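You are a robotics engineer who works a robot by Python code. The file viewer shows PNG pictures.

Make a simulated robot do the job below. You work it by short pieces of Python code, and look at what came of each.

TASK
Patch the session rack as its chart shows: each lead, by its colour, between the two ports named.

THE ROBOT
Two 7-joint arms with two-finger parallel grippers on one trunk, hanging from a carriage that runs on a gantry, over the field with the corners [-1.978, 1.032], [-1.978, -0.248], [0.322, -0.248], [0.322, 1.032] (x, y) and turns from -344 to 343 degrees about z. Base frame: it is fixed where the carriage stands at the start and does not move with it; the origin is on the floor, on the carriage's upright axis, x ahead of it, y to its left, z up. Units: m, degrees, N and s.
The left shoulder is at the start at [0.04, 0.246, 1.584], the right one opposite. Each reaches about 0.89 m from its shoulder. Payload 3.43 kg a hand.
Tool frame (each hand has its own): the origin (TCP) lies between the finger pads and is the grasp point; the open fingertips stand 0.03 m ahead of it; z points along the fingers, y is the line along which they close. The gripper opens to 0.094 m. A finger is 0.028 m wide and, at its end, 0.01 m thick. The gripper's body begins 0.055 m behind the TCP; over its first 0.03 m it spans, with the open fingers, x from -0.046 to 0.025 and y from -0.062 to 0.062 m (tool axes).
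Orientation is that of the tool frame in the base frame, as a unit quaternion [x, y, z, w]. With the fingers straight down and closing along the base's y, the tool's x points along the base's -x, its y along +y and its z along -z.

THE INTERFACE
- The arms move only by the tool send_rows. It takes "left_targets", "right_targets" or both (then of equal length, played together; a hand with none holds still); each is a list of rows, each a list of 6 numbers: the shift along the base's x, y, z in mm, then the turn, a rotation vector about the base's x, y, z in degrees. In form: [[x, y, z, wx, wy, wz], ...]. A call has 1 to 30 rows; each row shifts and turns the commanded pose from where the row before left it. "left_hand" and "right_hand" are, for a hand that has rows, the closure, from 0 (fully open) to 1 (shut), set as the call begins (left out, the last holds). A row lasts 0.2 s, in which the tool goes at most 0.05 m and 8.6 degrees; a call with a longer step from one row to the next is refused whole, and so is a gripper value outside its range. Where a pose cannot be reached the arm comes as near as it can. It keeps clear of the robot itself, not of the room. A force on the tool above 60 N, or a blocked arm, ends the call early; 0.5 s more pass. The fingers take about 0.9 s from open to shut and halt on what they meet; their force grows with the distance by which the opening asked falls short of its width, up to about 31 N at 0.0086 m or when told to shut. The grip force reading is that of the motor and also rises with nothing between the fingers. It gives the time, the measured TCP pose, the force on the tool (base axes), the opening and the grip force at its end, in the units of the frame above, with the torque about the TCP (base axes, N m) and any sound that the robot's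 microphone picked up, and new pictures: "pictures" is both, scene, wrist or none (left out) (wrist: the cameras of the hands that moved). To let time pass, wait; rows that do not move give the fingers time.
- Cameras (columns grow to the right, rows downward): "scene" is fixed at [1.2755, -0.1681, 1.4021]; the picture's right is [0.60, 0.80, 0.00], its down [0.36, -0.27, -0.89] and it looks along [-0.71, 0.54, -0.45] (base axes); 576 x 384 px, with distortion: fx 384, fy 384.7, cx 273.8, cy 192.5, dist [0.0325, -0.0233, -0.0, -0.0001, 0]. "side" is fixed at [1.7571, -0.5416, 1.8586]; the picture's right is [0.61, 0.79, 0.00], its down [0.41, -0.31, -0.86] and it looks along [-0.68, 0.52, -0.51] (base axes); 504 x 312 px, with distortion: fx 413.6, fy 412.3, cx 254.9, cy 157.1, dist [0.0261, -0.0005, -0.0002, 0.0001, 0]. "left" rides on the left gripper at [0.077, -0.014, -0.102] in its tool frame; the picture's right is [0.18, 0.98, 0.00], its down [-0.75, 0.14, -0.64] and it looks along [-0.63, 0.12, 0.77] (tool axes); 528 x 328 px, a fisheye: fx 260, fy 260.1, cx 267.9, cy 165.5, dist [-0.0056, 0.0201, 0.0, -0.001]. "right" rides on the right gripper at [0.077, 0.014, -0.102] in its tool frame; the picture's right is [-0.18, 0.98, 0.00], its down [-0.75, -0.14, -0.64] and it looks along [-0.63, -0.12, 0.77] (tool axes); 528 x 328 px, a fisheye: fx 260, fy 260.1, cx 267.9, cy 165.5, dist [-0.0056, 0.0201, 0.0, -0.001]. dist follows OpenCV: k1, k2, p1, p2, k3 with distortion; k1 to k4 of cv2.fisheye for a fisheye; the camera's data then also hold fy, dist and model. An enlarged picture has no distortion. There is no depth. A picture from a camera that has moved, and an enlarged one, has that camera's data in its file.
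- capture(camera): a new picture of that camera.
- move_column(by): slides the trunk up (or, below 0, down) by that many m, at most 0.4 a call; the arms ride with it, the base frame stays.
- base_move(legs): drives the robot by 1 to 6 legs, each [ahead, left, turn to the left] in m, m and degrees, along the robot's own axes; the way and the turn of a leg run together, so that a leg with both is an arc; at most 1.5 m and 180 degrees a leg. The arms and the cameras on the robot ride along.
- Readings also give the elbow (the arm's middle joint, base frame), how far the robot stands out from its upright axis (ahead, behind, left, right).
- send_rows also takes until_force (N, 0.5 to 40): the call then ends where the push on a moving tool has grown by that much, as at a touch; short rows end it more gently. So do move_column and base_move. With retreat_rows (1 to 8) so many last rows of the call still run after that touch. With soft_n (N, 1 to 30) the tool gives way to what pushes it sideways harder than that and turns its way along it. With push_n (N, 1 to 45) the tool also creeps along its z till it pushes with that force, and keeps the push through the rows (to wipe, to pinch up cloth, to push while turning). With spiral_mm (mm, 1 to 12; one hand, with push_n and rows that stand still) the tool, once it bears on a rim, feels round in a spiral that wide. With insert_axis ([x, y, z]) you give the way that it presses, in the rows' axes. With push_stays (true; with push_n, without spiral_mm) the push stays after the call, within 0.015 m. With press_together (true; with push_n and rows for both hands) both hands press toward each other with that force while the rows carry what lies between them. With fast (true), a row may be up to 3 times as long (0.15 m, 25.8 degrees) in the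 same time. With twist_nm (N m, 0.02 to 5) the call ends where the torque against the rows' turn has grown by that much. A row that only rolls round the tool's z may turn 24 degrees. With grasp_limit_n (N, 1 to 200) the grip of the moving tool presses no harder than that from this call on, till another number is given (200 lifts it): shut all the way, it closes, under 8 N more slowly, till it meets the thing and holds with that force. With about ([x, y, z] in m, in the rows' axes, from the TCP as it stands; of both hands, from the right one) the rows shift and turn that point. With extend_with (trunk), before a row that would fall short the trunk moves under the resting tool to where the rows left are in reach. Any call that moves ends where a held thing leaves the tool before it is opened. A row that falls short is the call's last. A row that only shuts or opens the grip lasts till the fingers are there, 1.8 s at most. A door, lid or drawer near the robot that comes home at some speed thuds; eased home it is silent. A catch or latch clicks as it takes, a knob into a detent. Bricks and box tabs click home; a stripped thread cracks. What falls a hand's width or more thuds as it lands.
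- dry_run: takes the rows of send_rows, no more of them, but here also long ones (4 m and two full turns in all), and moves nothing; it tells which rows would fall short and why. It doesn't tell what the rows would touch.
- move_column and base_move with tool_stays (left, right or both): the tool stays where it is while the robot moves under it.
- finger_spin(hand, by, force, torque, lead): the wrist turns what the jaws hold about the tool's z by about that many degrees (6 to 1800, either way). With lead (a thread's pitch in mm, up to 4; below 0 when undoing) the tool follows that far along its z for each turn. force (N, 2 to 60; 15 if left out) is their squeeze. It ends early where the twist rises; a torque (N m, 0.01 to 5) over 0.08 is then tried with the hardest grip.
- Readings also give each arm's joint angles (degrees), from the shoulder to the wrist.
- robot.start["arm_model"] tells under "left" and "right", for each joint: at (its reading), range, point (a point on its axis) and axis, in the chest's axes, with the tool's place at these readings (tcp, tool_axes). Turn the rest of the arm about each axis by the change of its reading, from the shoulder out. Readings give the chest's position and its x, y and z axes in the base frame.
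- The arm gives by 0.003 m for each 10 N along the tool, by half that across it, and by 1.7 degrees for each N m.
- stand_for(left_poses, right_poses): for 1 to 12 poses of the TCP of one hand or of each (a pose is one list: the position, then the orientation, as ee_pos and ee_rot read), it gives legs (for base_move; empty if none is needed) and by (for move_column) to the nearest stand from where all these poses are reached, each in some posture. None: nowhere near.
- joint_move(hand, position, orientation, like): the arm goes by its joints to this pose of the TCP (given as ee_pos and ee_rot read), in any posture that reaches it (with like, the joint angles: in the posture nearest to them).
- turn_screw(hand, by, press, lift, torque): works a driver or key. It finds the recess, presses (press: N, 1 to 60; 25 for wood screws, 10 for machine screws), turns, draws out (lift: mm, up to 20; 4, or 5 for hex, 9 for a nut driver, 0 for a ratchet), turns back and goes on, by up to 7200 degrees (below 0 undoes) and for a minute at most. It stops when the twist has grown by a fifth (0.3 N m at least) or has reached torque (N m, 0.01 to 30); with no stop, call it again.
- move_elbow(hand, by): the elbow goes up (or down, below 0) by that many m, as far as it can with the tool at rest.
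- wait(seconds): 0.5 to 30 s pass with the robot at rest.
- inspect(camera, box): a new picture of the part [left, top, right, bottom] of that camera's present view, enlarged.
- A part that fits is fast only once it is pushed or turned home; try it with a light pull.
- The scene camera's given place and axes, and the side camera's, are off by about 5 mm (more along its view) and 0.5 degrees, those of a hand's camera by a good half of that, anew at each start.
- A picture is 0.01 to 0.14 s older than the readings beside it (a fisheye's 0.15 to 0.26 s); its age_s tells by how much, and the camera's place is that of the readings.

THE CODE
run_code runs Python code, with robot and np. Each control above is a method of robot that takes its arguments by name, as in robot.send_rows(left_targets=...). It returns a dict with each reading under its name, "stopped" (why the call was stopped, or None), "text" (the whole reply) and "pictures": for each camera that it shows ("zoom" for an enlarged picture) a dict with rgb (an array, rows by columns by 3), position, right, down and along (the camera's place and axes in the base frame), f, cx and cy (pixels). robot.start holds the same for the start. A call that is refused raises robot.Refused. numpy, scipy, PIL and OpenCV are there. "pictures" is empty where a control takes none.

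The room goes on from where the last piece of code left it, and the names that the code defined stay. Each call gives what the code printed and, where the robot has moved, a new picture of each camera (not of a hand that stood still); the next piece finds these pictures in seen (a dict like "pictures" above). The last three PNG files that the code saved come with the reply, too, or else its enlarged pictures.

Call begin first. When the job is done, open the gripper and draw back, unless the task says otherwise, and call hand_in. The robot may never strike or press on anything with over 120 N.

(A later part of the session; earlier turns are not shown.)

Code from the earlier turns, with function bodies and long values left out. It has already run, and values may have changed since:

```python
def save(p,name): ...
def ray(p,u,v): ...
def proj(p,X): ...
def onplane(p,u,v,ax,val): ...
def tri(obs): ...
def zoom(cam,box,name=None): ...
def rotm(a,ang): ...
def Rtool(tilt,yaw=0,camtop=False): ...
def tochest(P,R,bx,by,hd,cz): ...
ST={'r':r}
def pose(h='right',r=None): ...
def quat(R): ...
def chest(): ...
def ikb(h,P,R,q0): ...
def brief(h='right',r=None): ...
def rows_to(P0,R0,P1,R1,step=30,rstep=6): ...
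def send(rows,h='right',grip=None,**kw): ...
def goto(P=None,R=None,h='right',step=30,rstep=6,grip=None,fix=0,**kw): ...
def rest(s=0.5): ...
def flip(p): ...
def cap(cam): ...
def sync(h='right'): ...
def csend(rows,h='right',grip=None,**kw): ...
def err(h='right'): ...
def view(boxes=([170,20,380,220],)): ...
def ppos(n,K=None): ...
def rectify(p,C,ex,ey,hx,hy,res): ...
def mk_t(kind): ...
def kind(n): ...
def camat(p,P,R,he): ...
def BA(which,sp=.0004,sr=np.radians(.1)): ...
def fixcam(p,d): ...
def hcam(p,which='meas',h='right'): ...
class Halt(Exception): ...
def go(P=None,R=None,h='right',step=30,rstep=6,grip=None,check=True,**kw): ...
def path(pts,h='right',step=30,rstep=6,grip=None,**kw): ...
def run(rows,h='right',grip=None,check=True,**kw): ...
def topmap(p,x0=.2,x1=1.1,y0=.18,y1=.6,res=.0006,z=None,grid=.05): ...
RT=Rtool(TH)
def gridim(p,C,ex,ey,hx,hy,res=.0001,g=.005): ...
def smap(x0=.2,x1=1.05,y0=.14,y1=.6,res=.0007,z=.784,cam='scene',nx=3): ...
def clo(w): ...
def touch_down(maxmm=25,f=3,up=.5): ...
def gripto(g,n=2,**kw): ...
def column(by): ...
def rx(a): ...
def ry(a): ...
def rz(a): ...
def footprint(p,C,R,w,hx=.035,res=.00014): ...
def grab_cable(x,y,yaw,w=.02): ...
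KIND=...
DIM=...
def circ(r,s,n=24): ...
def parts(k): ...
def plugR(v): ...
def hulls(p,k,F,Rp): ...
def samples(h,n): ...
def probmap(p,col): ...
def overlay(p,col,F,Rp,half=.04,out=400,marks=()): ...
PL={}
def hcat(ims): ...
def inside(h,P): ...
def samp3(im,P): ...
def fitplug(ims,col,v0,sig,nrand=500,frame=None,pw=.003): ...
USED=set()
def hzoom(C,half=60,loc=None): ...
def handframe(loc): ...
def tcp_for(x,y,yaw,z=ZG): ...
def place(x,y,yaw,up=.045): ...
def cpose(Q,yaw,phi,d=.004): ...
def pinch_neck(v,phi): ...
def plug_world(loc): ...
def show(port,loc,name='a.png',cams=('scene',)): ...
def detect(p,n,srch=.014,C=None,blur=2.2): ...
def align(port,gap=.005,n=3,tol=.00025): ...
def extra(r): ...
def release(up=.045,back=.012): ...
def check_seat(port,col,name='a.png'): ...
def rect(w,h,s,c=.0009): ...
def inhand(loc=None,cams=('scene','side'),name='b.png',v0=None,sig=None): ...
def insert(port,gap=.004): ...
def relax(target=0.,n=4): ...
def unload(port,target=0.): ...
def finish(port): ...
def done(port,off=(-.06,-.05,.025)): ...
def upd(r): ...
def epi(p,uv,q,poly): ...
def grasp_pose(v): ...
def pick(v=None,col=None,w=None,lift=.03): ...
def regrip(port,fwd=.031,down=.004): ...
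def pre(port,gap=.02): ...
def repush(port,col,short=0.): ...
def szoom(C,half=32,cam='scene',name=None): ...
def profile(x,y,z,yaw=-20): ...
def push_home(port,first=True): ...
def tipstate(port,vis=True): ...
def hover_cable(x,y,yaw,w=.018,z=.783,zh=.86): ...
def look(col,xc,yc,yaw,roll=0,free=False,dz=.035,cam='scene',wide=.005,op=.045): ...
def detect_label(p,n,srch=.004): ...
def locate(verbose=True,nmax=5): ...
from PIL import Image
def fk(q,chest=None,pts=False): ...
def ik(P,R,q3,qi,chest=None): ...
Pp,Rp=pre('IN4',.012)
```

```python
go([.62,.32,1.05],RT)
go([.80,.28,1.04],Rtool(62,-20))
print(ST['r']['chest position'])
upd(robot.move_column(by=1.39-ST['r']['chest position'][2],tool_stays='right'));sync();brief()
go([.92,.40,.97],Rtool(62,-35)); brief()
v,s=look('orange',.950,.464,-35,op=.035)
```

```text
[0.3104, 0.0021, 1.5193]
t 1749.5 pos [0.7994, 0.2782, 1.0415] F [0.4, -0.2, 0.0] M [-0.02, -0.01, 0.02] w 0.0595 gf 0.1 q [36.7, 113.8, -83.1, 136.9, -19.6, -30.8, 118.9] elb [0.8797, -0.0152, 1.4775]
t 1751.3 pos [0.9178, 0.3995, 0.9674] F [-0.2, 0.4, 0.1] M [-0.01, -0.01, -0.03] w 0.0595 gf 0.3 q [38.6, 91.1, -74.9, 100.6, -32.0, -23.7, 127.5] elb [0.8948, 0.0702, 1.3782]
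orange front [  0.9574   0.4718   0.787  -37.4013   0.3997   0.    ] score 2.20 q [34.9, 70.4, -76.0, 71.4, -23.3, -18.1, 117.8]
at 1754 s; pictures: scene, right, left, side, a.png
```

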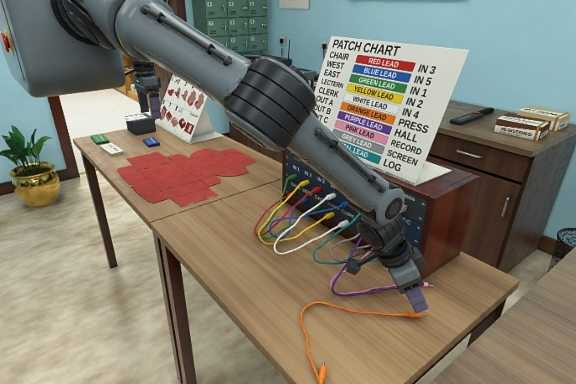

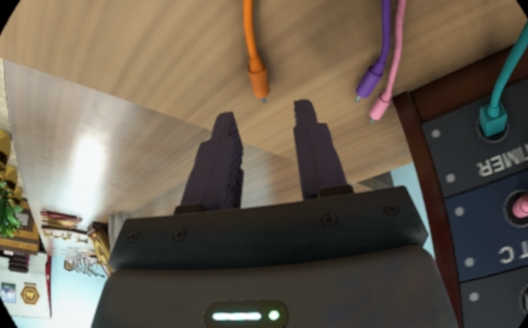

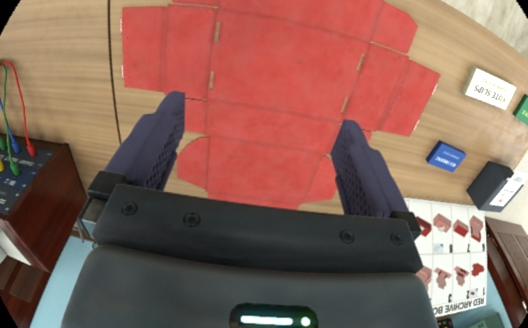

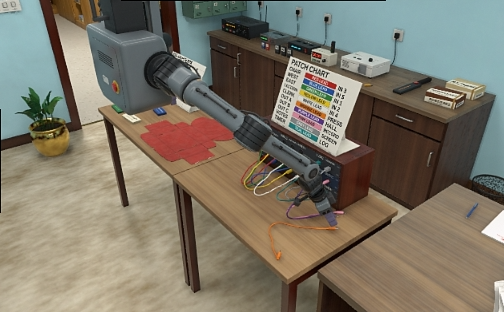

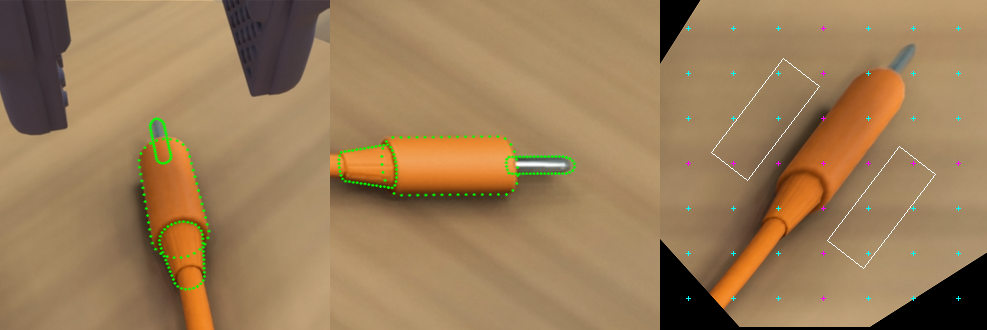

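```python
pick()
path([([.94,.44,.95],Rtool(62,-37)),([.92,.42,1.07],Rtool(62,-30))],step=14); brief()
column(.09)
Image.fromarray(smap(.45,1.05,.14,.62,nx=3,cam='side',res=.0008)).save('b.png')
```

```text
STOPPED: stopped in row 7 (right hand): the force on the tool changed
touch 0.8135
t 1761.1 pos [0.9378, 0.4501, 0.8138] F [0.6, -0.4, -0.4] M [0.02, 0.01, -0.01] w 0.0105 gf 30.4 q [35.2, 65.5, -79.7, 64.7, -20.2, -17.1, 119.5] elb [0.8512, 0.152, 1.2568]
t 1766.2 pos [0.9194, 0.4203, 1.0689] F [-0.8, 0.0, -1.0] M [0.02, 0.0, -0.01] w 0.0105 gf 30.7 q [44.5, 96.9, -64.5, 105.3, -47.8, -18.1, 126.9] elb [0.8944, 0.0488, 1.4052]
at 1768 s; pictures: scene, right, left, side, b.png
```

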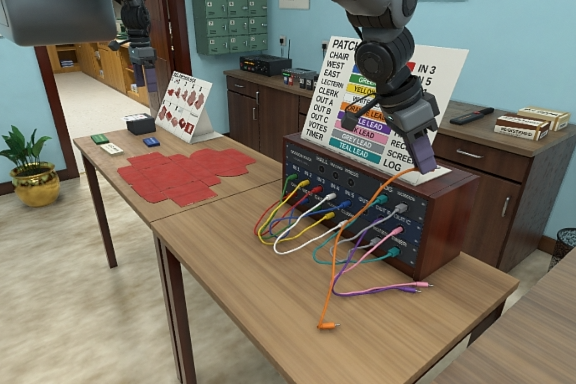

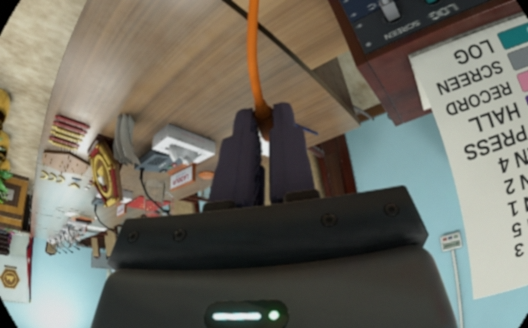

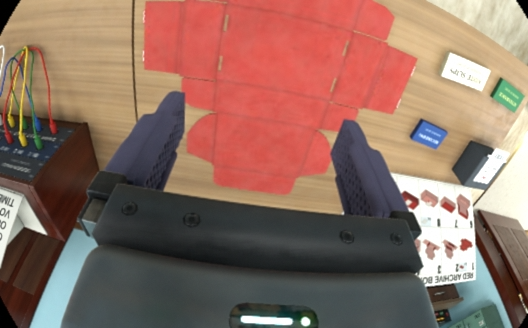

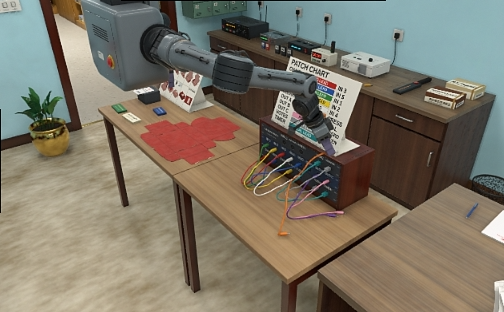

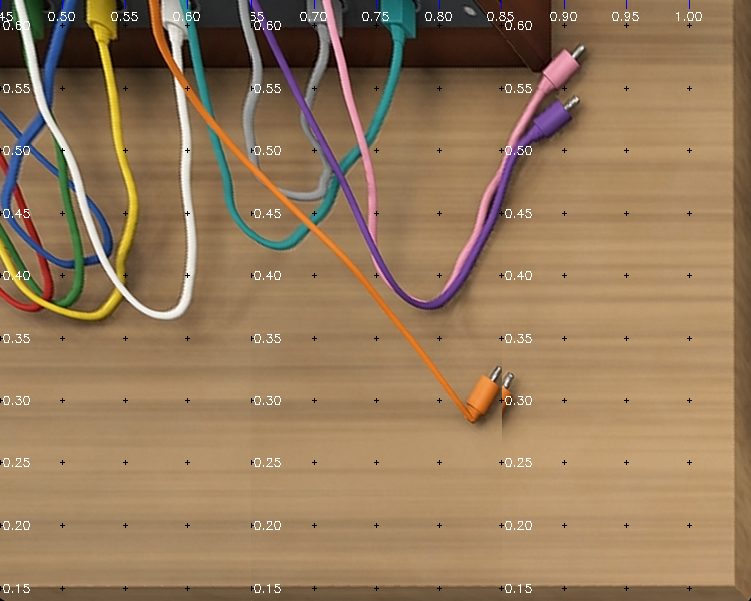

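```python
path([([.80,.32,1.15],Rtool(62,-25)),([.62,.26,1.12],Rtool(62,-20))],step=14); brief()
profile(.58,.29,1.04,-20)
Image.fromarray(smap(.45,1.05,.14,.62,nx=2,cam='side',res=.0008)).save('a.png')
```

```text
Traceback (most recent call last):
  File "code151", line 1, in <module>
    path([([.80,.32,1.15],Rtool(62,-25)),([.62,.26,1.12],Rtool(62,-20))],step=14); brief()
    ~~~~^^^^^^^^^^^^^^^^^^^^^^^^^^^^^^^^^^^^^^^^^^^^^^^^^^^^^^^^^^^^^^^^^^^^^^^^^
  File "code14", line 25, in path
    return run(rows,h,grip,**kw)
  File "code15", line 6, in run
    if 'every row is in reach' not in d['text']: raise Halt(d['text'])
                                                 ^^^^^^^^^^^^^^^^^^^^^
Halt: right hand would fall short: row 19, 20, 21, 22, 23, 24, 25, 26 (row 19: joint 3, 4 at its end (1 is at the shoulder); short by 0.008 m and 0.0 degrees; the last pose is in reach with the trunk moved by 0.05 m; with extend_with the robot looks for a place from which the rows are in reach)
at 1771 s; pictures: scene, side
```

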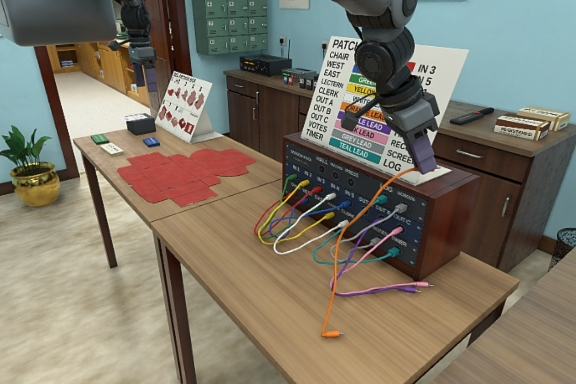

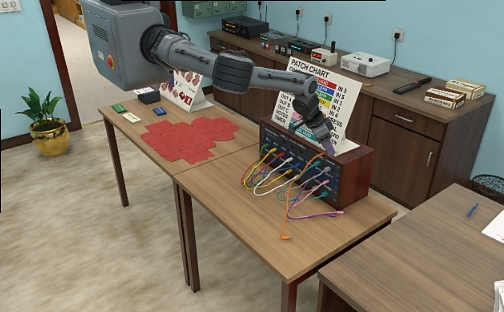

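```python
go([.82,.35,1.14],Rtool(62,-25),step=12)
upd(robot.move_column(by=.07,tool_stays='right'));sync();brief()
path([([.72,.31,1.12],Rtool(62,-20)),([.62,.27,1.08],Rtool(62,-20))],step=12); brief()
profile(.58,.29,1.03,-20)
Image.fromarray(smap(.45,1.05,.14,.62,nx=2,cam='side',res=.0008)).save('a.png')
```

```text
t 1775.0 pos [0.8186, 0.3494, 1.1392] F [-0.4, 0.7, -0.1] M [0.01, 0.02, -0.02] w 0.0105 gf 31.2 q [39.6, 96.7, -81.2, 120.6, -27.4, -33.1, 124.7] elb [0.8969, 0.045, 1.559]
t 1779.3 pos [0.6209, 0.2693, 1.0803] F [0.4, -0.5, 0.2] M [0.01, -0.01, 0.03] w 0.0105 gf 30.4 q [26.0, 76.2, -93.0, 133.7, 8.1, -66.7, 102.0] elb [0.8798, 0.0946, 1.4495]
loc ['HALL', 'RECORD', 'IN3*', 'IN2*', 'IN4*'] [-0.53 -0.59  0.94] res 0.03
in hand [  0.1   29.26 -27.4 ] [-0.1 -0.4  0. ] score 1.52
at 1782 s; pictures: scene, right, left, side, b.png, a.png
```

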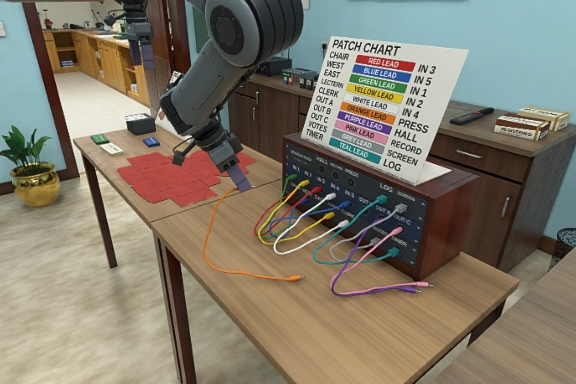

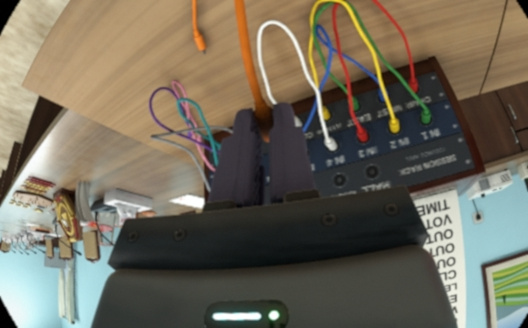

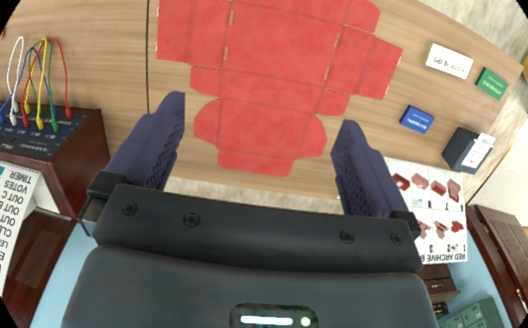

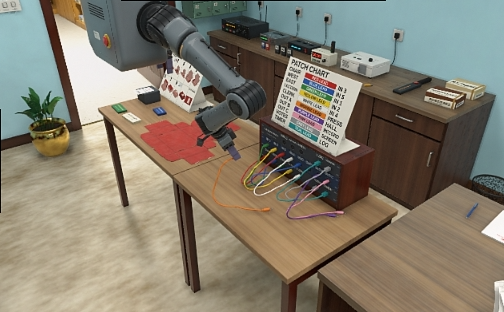

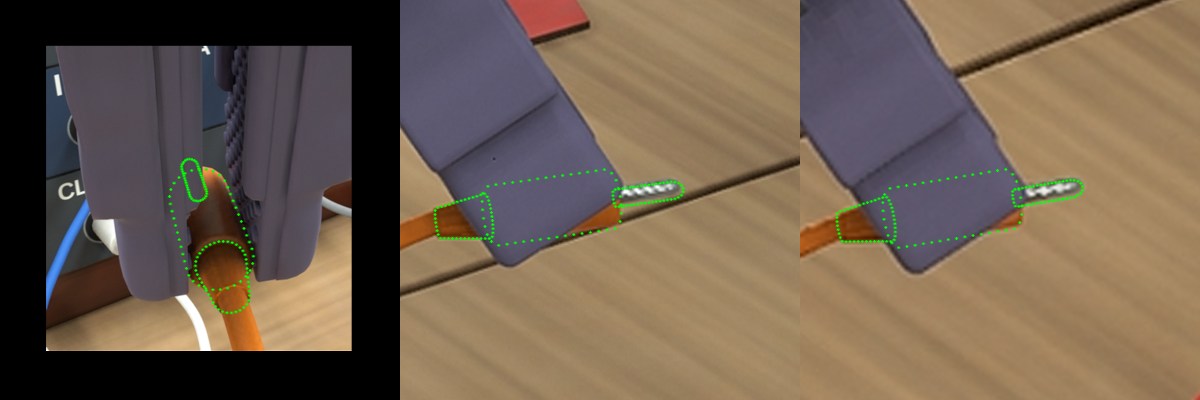

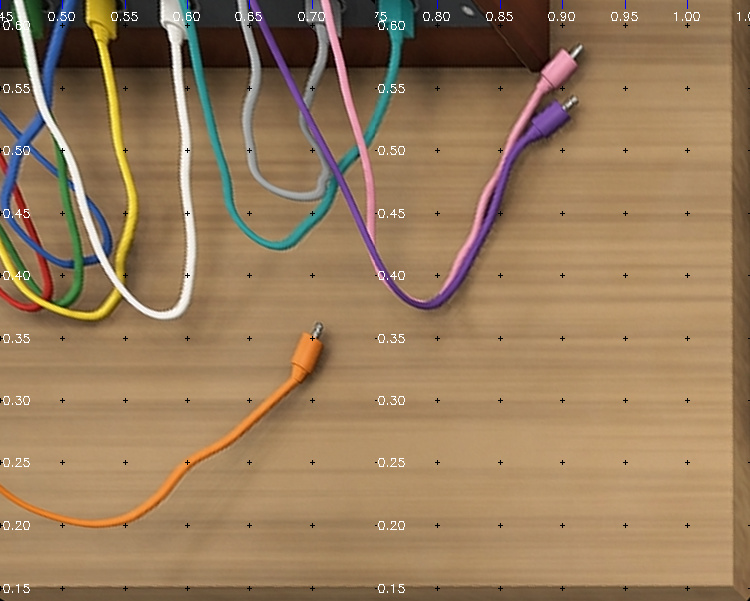

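```python
Pp,Rp=pre('OUTA',.015)
path([([.66,.36,1.03],RT),([Pp[0]-.005,.47,1.0],RT)],step=12)
upd(robot.move_column(by=-.07,tool_stays='right'));sync()
path([([Pp[0],Pp[1],.98],RT),(Pp,Rp)],step=10); brief()
```

```text
t 1790.8 pos [0.7049, 0.5039, 0.9284] F [0.8, 0.3, 0.3] M [0.02, -0.01, -0.01] w 0.0105 gf 31.0 q [40.2, 59.6, -81.4, 84.9, -20.9, -25.1, 95.0] elb [0.8332, 0.1779, 1.3334]
at 1791 s; pictures: scene, right, left, side
```

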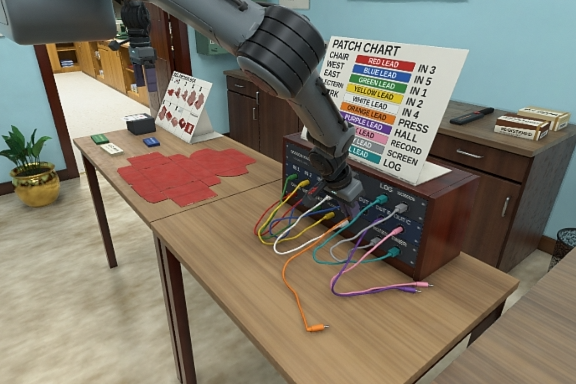

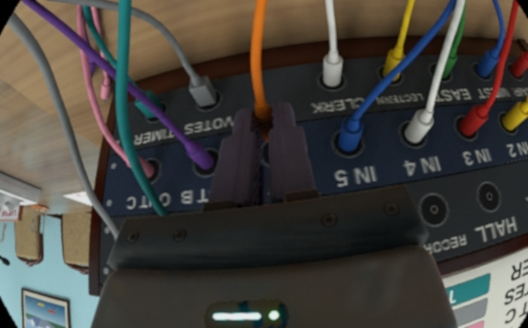

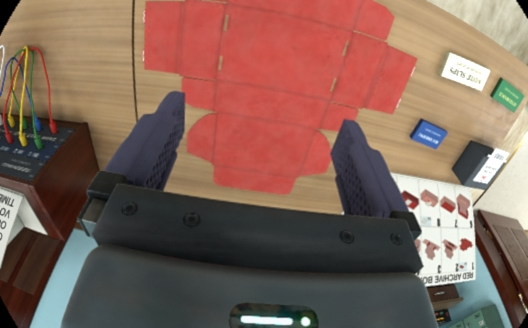

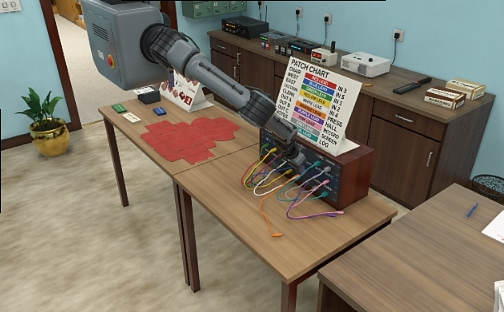

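```python
insert('OUTA')
```

```text
loc ['IN5*', 'IN4*', 'HALL', 'CLERK*', 'HALL*'] [ 0.61 -1.09 -0.72] res 0.03
tip-port [-1.41 -6.82 -0.23] rot [0.34 0.15 0.24]
loc ['IN5*', 'IN4*', 'HALL', 'CLERK*', 'LECTERN*'] [ 0.17 -0.85  0.75] res 0.04
tip-port [-0.   -3.68 -0.65] rot [0.35 0.2  0.27]
loc ['IN5*', 'IN4*', 'HALL', 'CLERK*', 'HALL*'] [ 0.66 -0.07  0.03] res 0.03
tip-port [ 0.05 -3.89  0.34] rot [0.37 0.15 0.21]
(0.2,2.4,0.1|-0,-3,-2) (0.2,4.9,-0.0|0,-3,-3) (0.2,8.9,-0.1|0,-6,-1) unloaded [0.5, -0.96, -0.99]
(0.2,9.1,-0.1|0,-0,-1) regripped: h [ -0.1  30.  -23.6] [0.6, 0.18, -0.12] 0.0107
(0.2,9.1,-0.0|1,-0,0) (0.1,9.0,-0.1|-1,-3,0) (0.1,9.0,-0.1|0,-6,2) (0.1,9.7,-0.1|-1,-9,1) (0.1,10.3,-0.1|-1,-12,2) HEARD snap
(0.1,13.7,-0.1|-1,-9,0) (0.1,14.7,-0.1|-1,-10,-1) (0.1,14.7,-0.1|-1,-14,-0) snap True depth 14.7 of 14
unloaded [0.18, 2.54, -0.22]
(0.0,14.6,0.1|-0,3,0) unloaded [-1.2, -0.2, 1.85]
at 1824 s; pictures: scene, right, side, 4860_zoom.png, 4861_zoom.png, 4862_zoom.png
```

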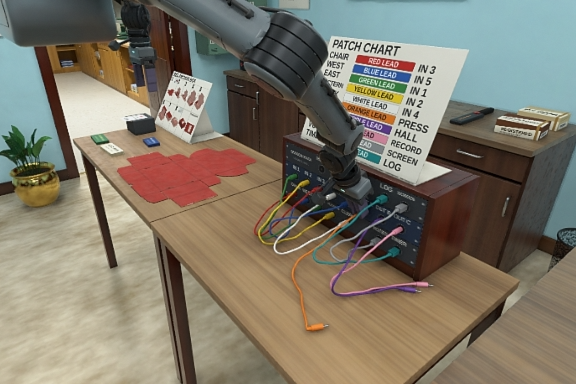

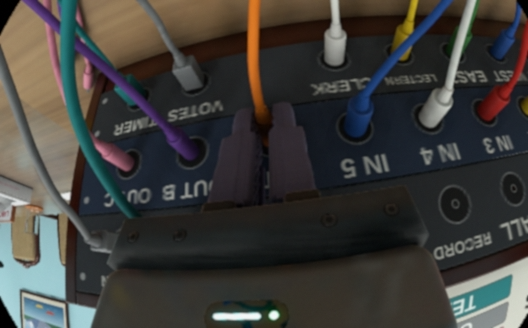

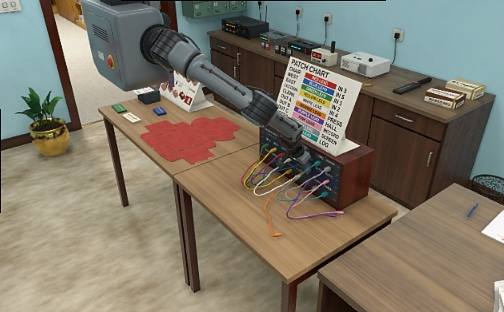

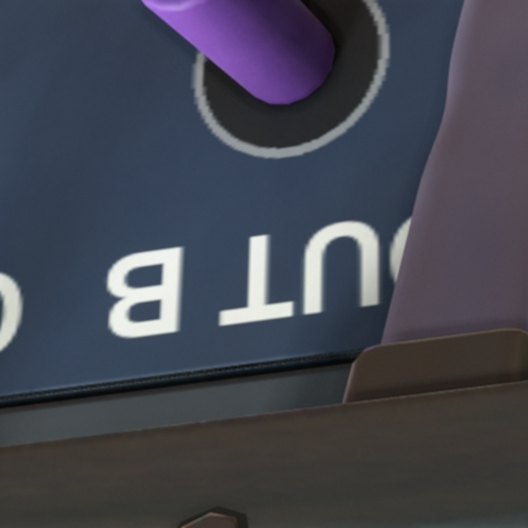

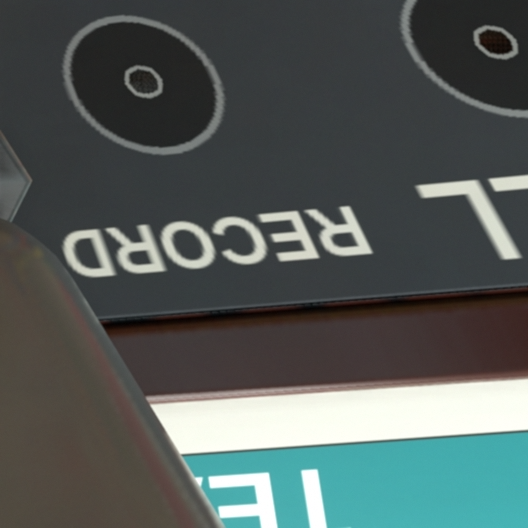

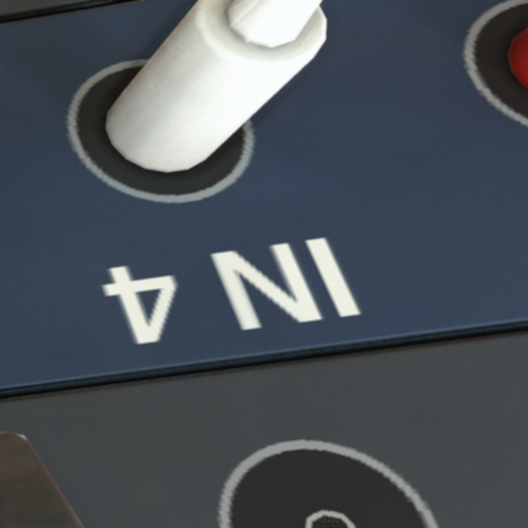

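```python
done('OUTA',(-.06,-.05,.055))
go([.62,.38,1.05],RT)
Image.fromarray(smap(.45,1.05,.14,.62,nx=2,cam='scene',res=.0006)).save('b.png')
```

```text
OUTA orange front face - port [ 0.21  0.97 -0.08] [0.2 1.3 0. ] score 2.74
at 1830 s; pictures: scene, right, side, a.png, b.png
```

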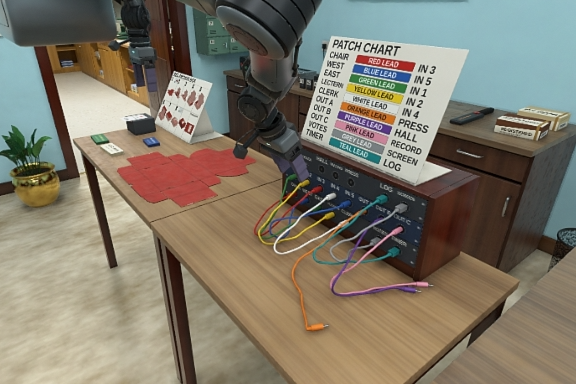

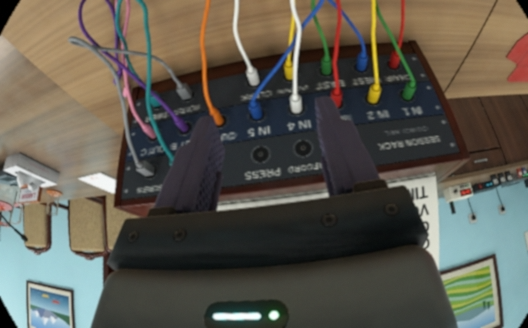

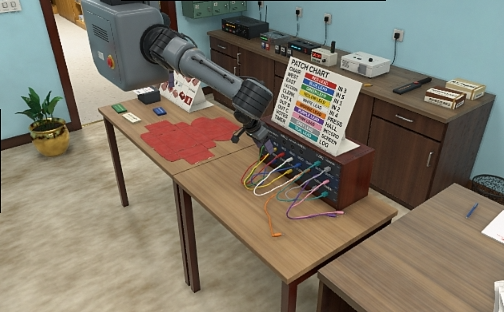

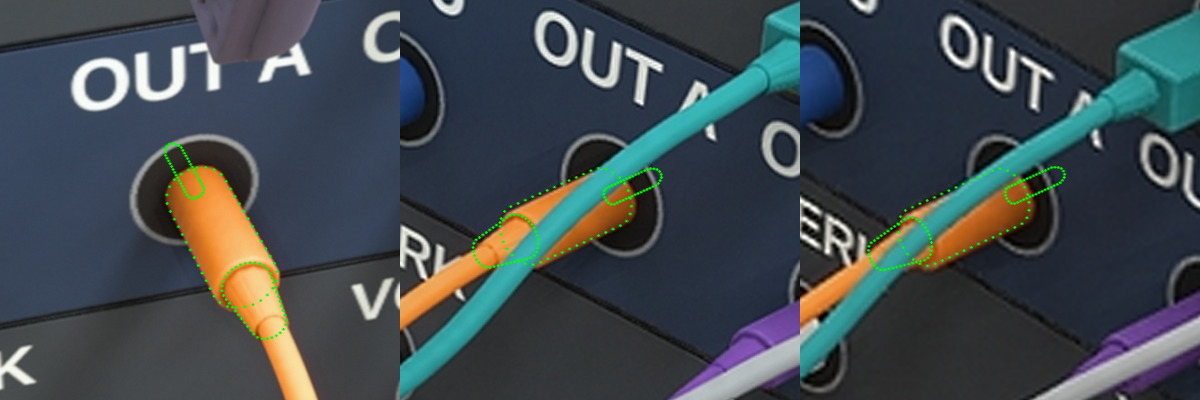

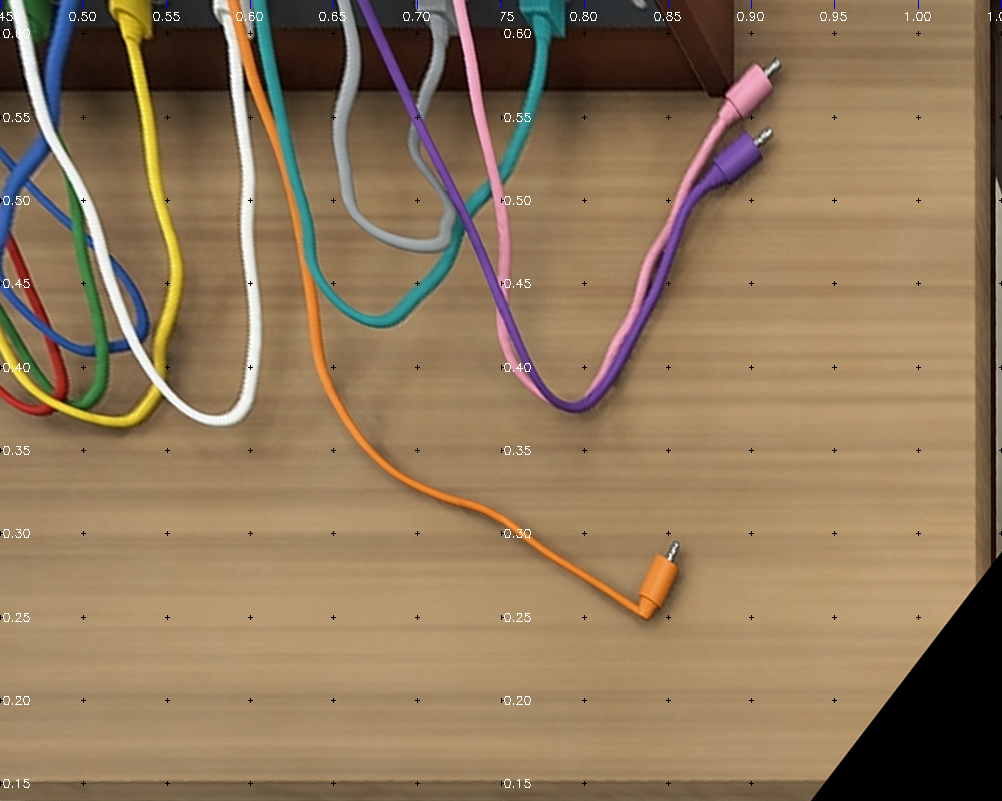

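```python
go([.80,.24,.97],Rtool(62,-22))
v,s=look('orange',.847,.270,-22,op=.03)
```

```text
orange front [  0.8515   0.2817   0.7858 -25.2956   0.5645   0.    ] score 1.93 q [19.5, 73.3, -99.3, 88.6, 16.8, -25.5, 108.1]
at 1835 s; pictures: scene, right, side, a.png
```

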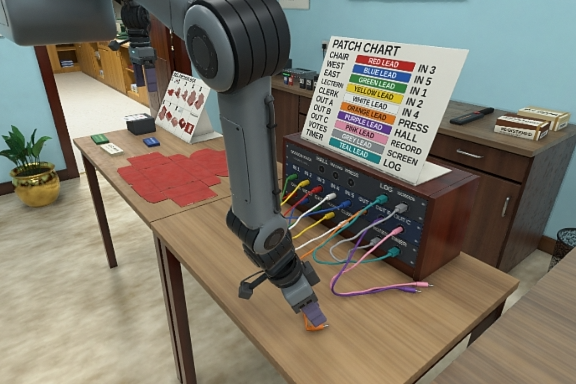

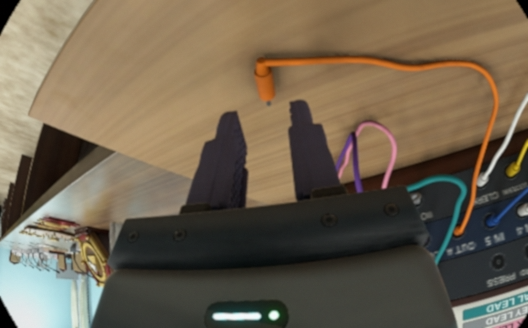

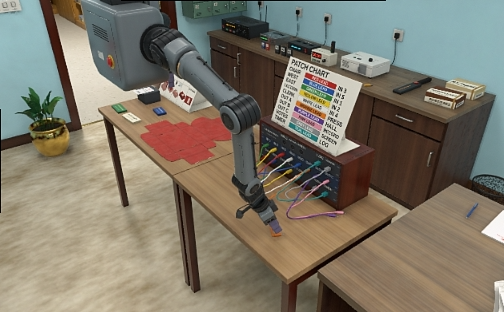

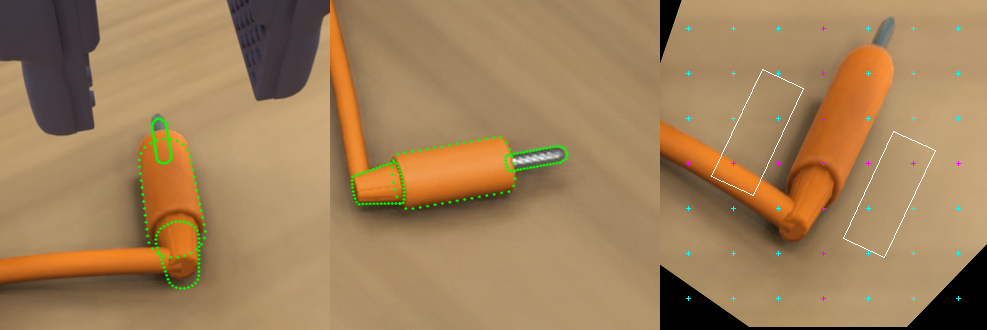

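```python
v2=PL['v'].copy(); a=np.radians(v2[3]); d=np.array([-np.sin(a),np.cos(a),0])
v2[:3]+=d*.0035
pick(v2,'orange',w=.022)
path([([.80,.27,.93],Rtool(62,-22)),([.70,.26,1.0],Rtool(62,-20))],step=14); brief()
profile(.62,.29,1.02,-20)
```

```text
STOPPED: stopped in row 7 (right hand): the force on the tool changed
touch 0.8136
t 1841.7 pos [0.8394, 0.2579, 0.8146] F [-0.8, 0.4, 0.3] M [0.02, 0.03, 0.03] w 0.0099 gf 31.2 q [17.8, 67.3, -97.8, 81.0, 15.7, -25.5, 112.2] elb [0.8565, 0.0947, 1.3312]
t 1846.5 pos [0.6989, 0.2609, 0.9995] F [0.0, 1.2, 0.3] M [0.04, 0.0, 0.01] w 0.0099 gf 30.7 q [21.3, 85.9, -91.1, 129.1, 10.2, -52.5, 101.2] elb [0.8922, 0.0669, 1.4279]
loc ['HALL', 'RECORD', 'IN3*', 'IN4*', 'IN2*'] [-0.76  0.37  0.57] res 0.03
in hand [  0.2   27.27 -28.04] [0.  0.5 0. ] score 1.63
at 1849 s; pictures: scene, right, side, b.png
```

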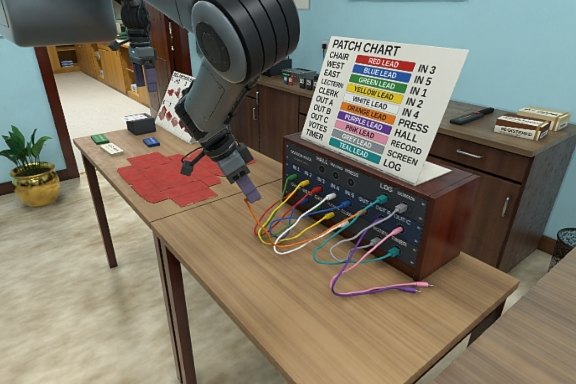

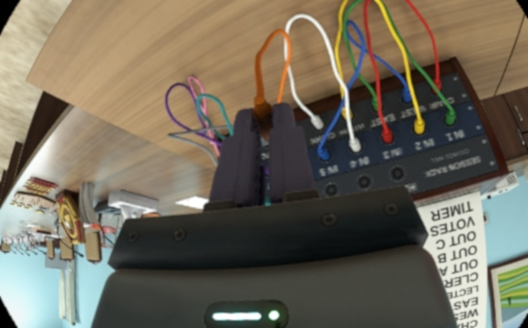

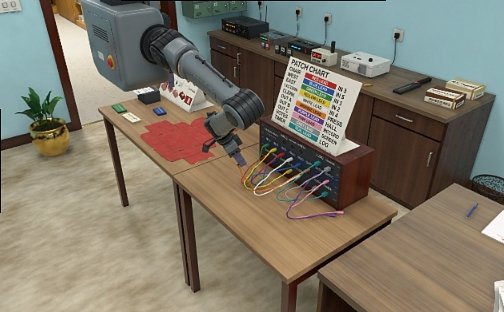

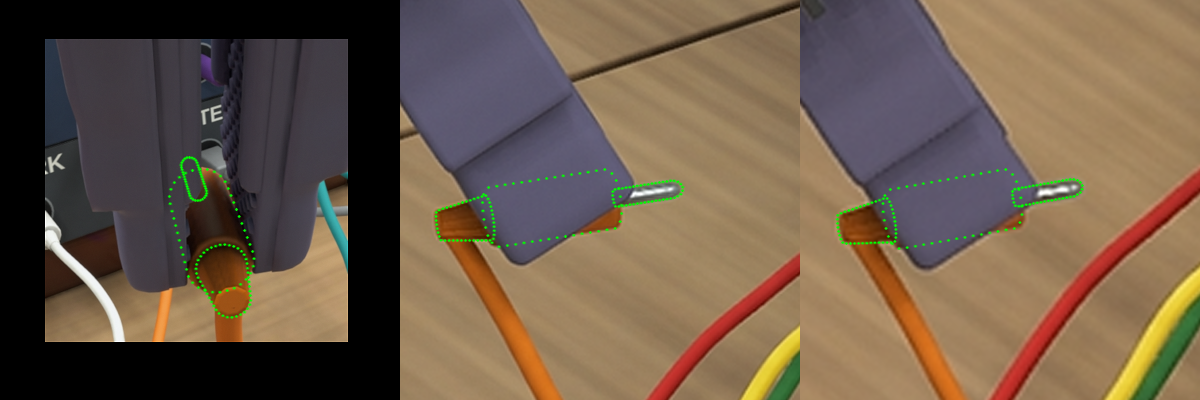

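```python
Pp,Rp=pre('PRESS',.015)
path([([.65,.40,1.04],RT),([Pp[0],.48,1.02],RT),(Pp,Rp)],step=12); brief()
```

```text
t 1854.2 pos [0.6502, 0.5074, 0.9898] F [-0.7, 0.7, -0.3] M [-0.04, 0.0, 0.01] w 0.0099 gf 30.4 q [40.1, 60.1, -71.5, 97.3, -35.2, -35.6, 102.2] elb [0.8367, 0.182, 1.3408]
at 1854 s; pictures: scene, right, side
```

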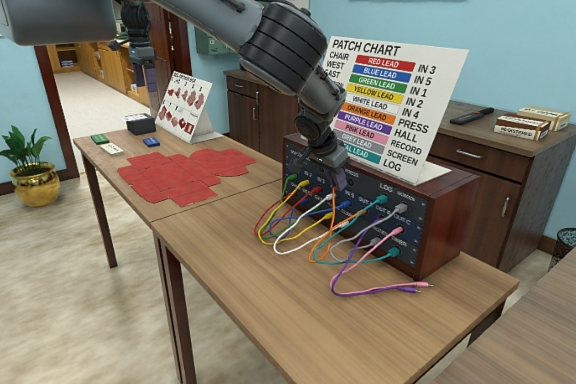

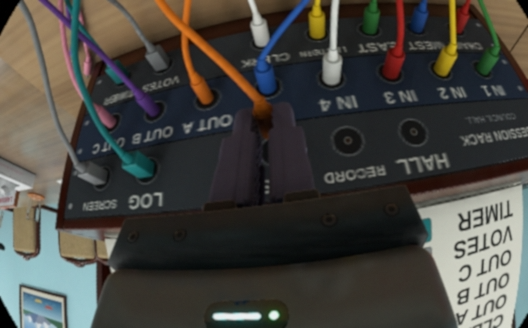

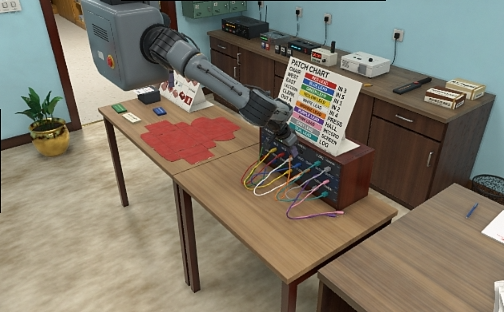

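```python
insert('PRESS')
```

```text
loc ['RECORD', 'RECORD*', 'HALL', 'HALL*', 'IN4*'] [-0.18 -0.78  0.72] res 0.02
tip-port [-0.78 -6.12  0.52] rot [ 0.33 -0.19  0.04]
loc ['RECORD', 'RECORD*', 'HALL', 'HALL*', 'IN4*'] [-0.37 -0.48  0.35] res 0.02
tip-port [ 0.34 -4.62 -0.54] rot [ 0.35 -0.18  0.02]
loc ['RECORD', 'RECORD*', 'HALL', 'HALL*', 'IN4*'] [-0.46 -0.7   0.74] res 0.03
tip-port [-0.49 -3.85  0.34] rot [ 0.33 -0.19  0.06]
(-0.0,4.0,0.6|1,-3,-2) STOPPED: stopped in row 5 (right hand): the force on the tool changed
(-0.0,9.0,0.3|1,-2,-1) unloaded [0.8, -0.2, -0.65]
(-0.0,8.9,0.4|0,0,-0) regripped: h [  0.2  31.2 -22.2] [0.22, 0.57, 0.15] 0.0102
(0.2,8.9,-0.2|-0,0,0) (0.2,8.8,-0.2|-0,-3,-0) (0.2,9.1,-0.2|-0,-7,-0) (0.2,10.1,-0.2|-1,-10,-0) (0.2,10.4,-0.1|-0,-12,-2) HEARD snap
(0.1,14.4,-0.1|0,-9,-4) (0.1,14.6,-0.1|-0,-12,-4) (0.1,14.8,-0.3|0,-17,-1) snap True depth 14.8 of 14
unloaded [0.61, 3.16, 0.42]
(0.2,14.6,0.1|-0,3,-0) unloaded [-1.59, 1.06, 0.09]
at 1884 s; pictures: scene, right, side, 5061_zoom.png, 5062_zoom.png, 5063_zoom.png
```

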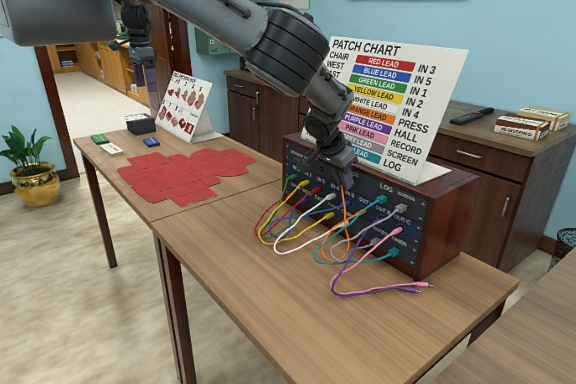

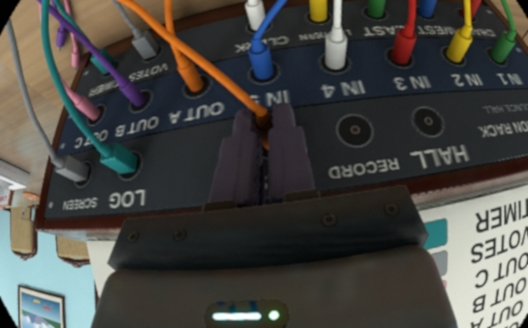

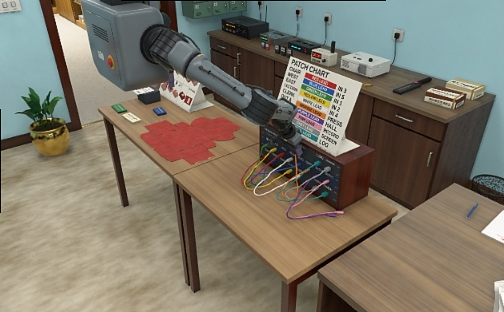

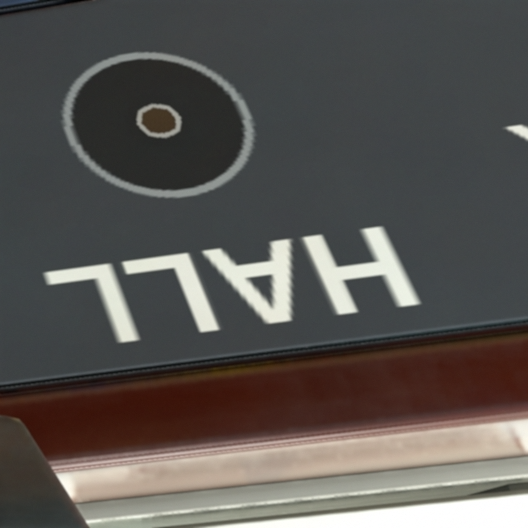

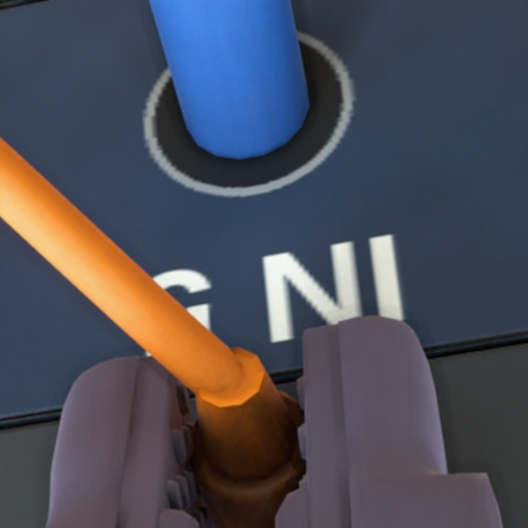

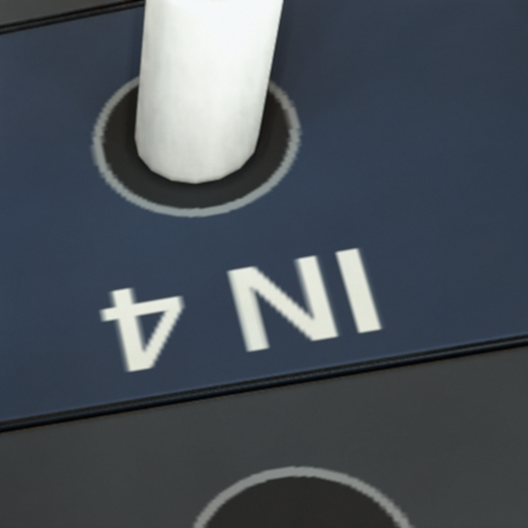

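```python
done('PRESS',(-.05,-.06,.045))
go([.62,.38,1.06],RT)
a=szoom(np.array([.80,.46,.87]),120,'scene')['rgb']; b=szoom(np.array([.80,.46,.87]),90,'side')['rgb']
import cv2
Image.fromarray(hcat([cv2.resize(a,None,fx=1.5,fy=1.5,interpolation=cv2.INTER_CUBIC),cv2.resize(b,None,fx=1.7,fy=1.7,interpolation=cv2.INTER_CUBIC)])).save('b.png')
```

```text
PRESS orange front face - port [ 0.2   1.16 -0.02] [-0.3  0.5  0. ] score 2.99
at 1889 s; pictures: scene, right, side, a.png, b.png
```

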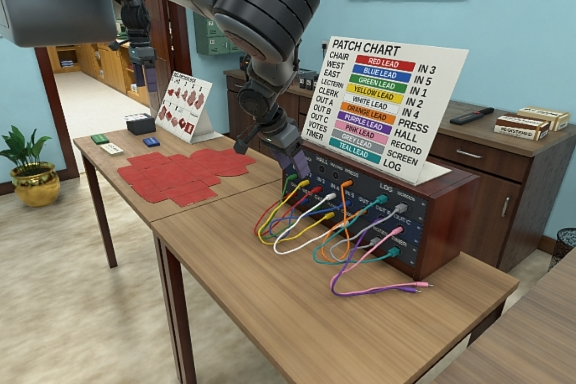

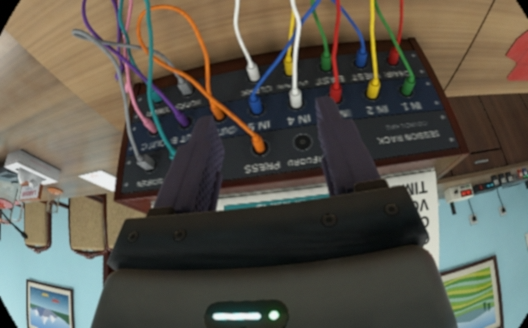

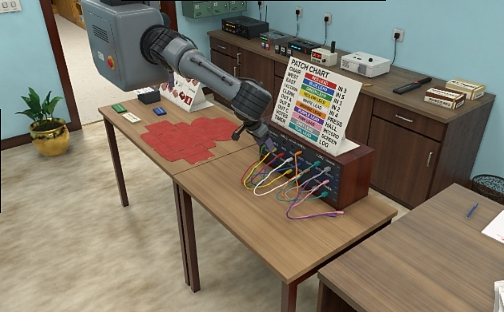

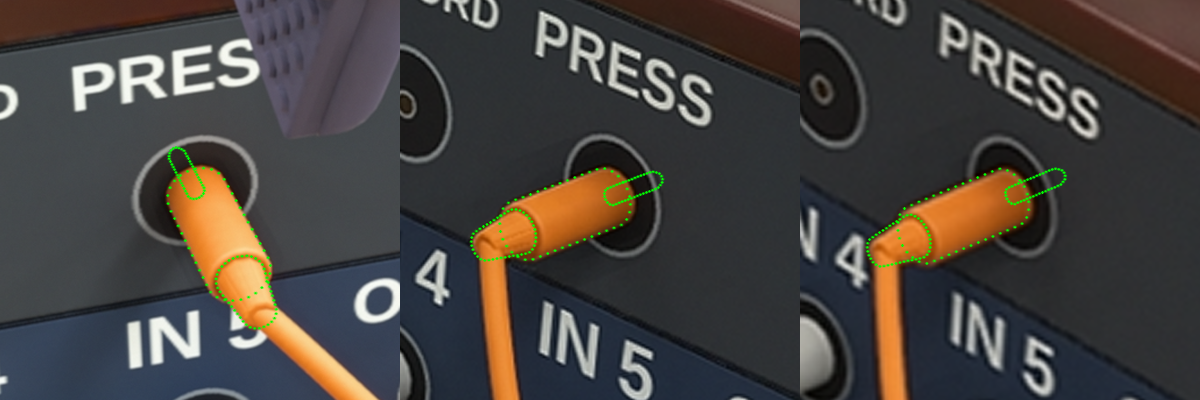

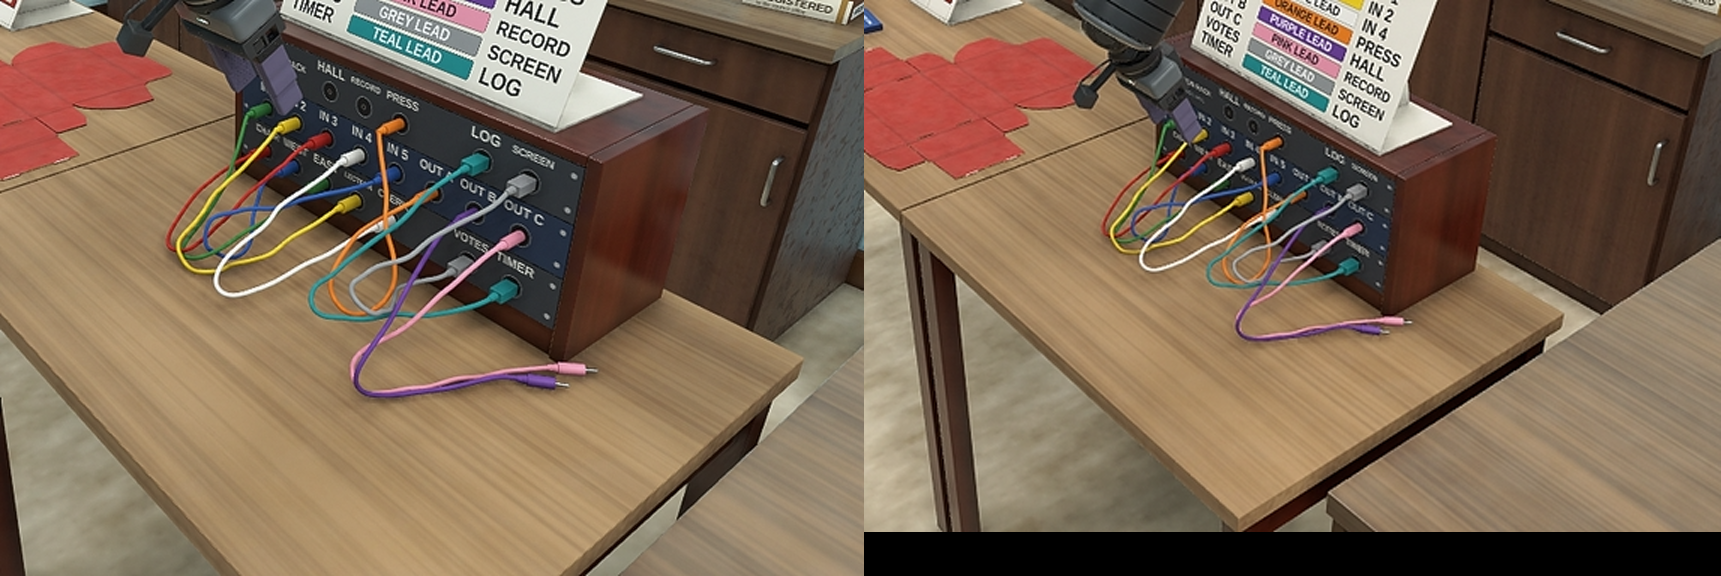

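```python
a=szoom(np.array([.80,.45,.87]),62,'scene')['rgb']
go([.78,.30,1.08],Rtool(70,0))
b=hzoom(np.array([.80,.42,.86]),70)['rgb']
Image.fromarray(hcat([cv2.resize(a,None,fx=2,fy=2,interpolation=cv2.INTER_CUBIC),cv2.resize(b[::-1,::-1],None,fx=1.45,fy=1.45,interpolation=cv2.INTER_CUBIC)])).save('b.png')
```

```text
at 1891 s; pictures: scene, right, side, b.png
```

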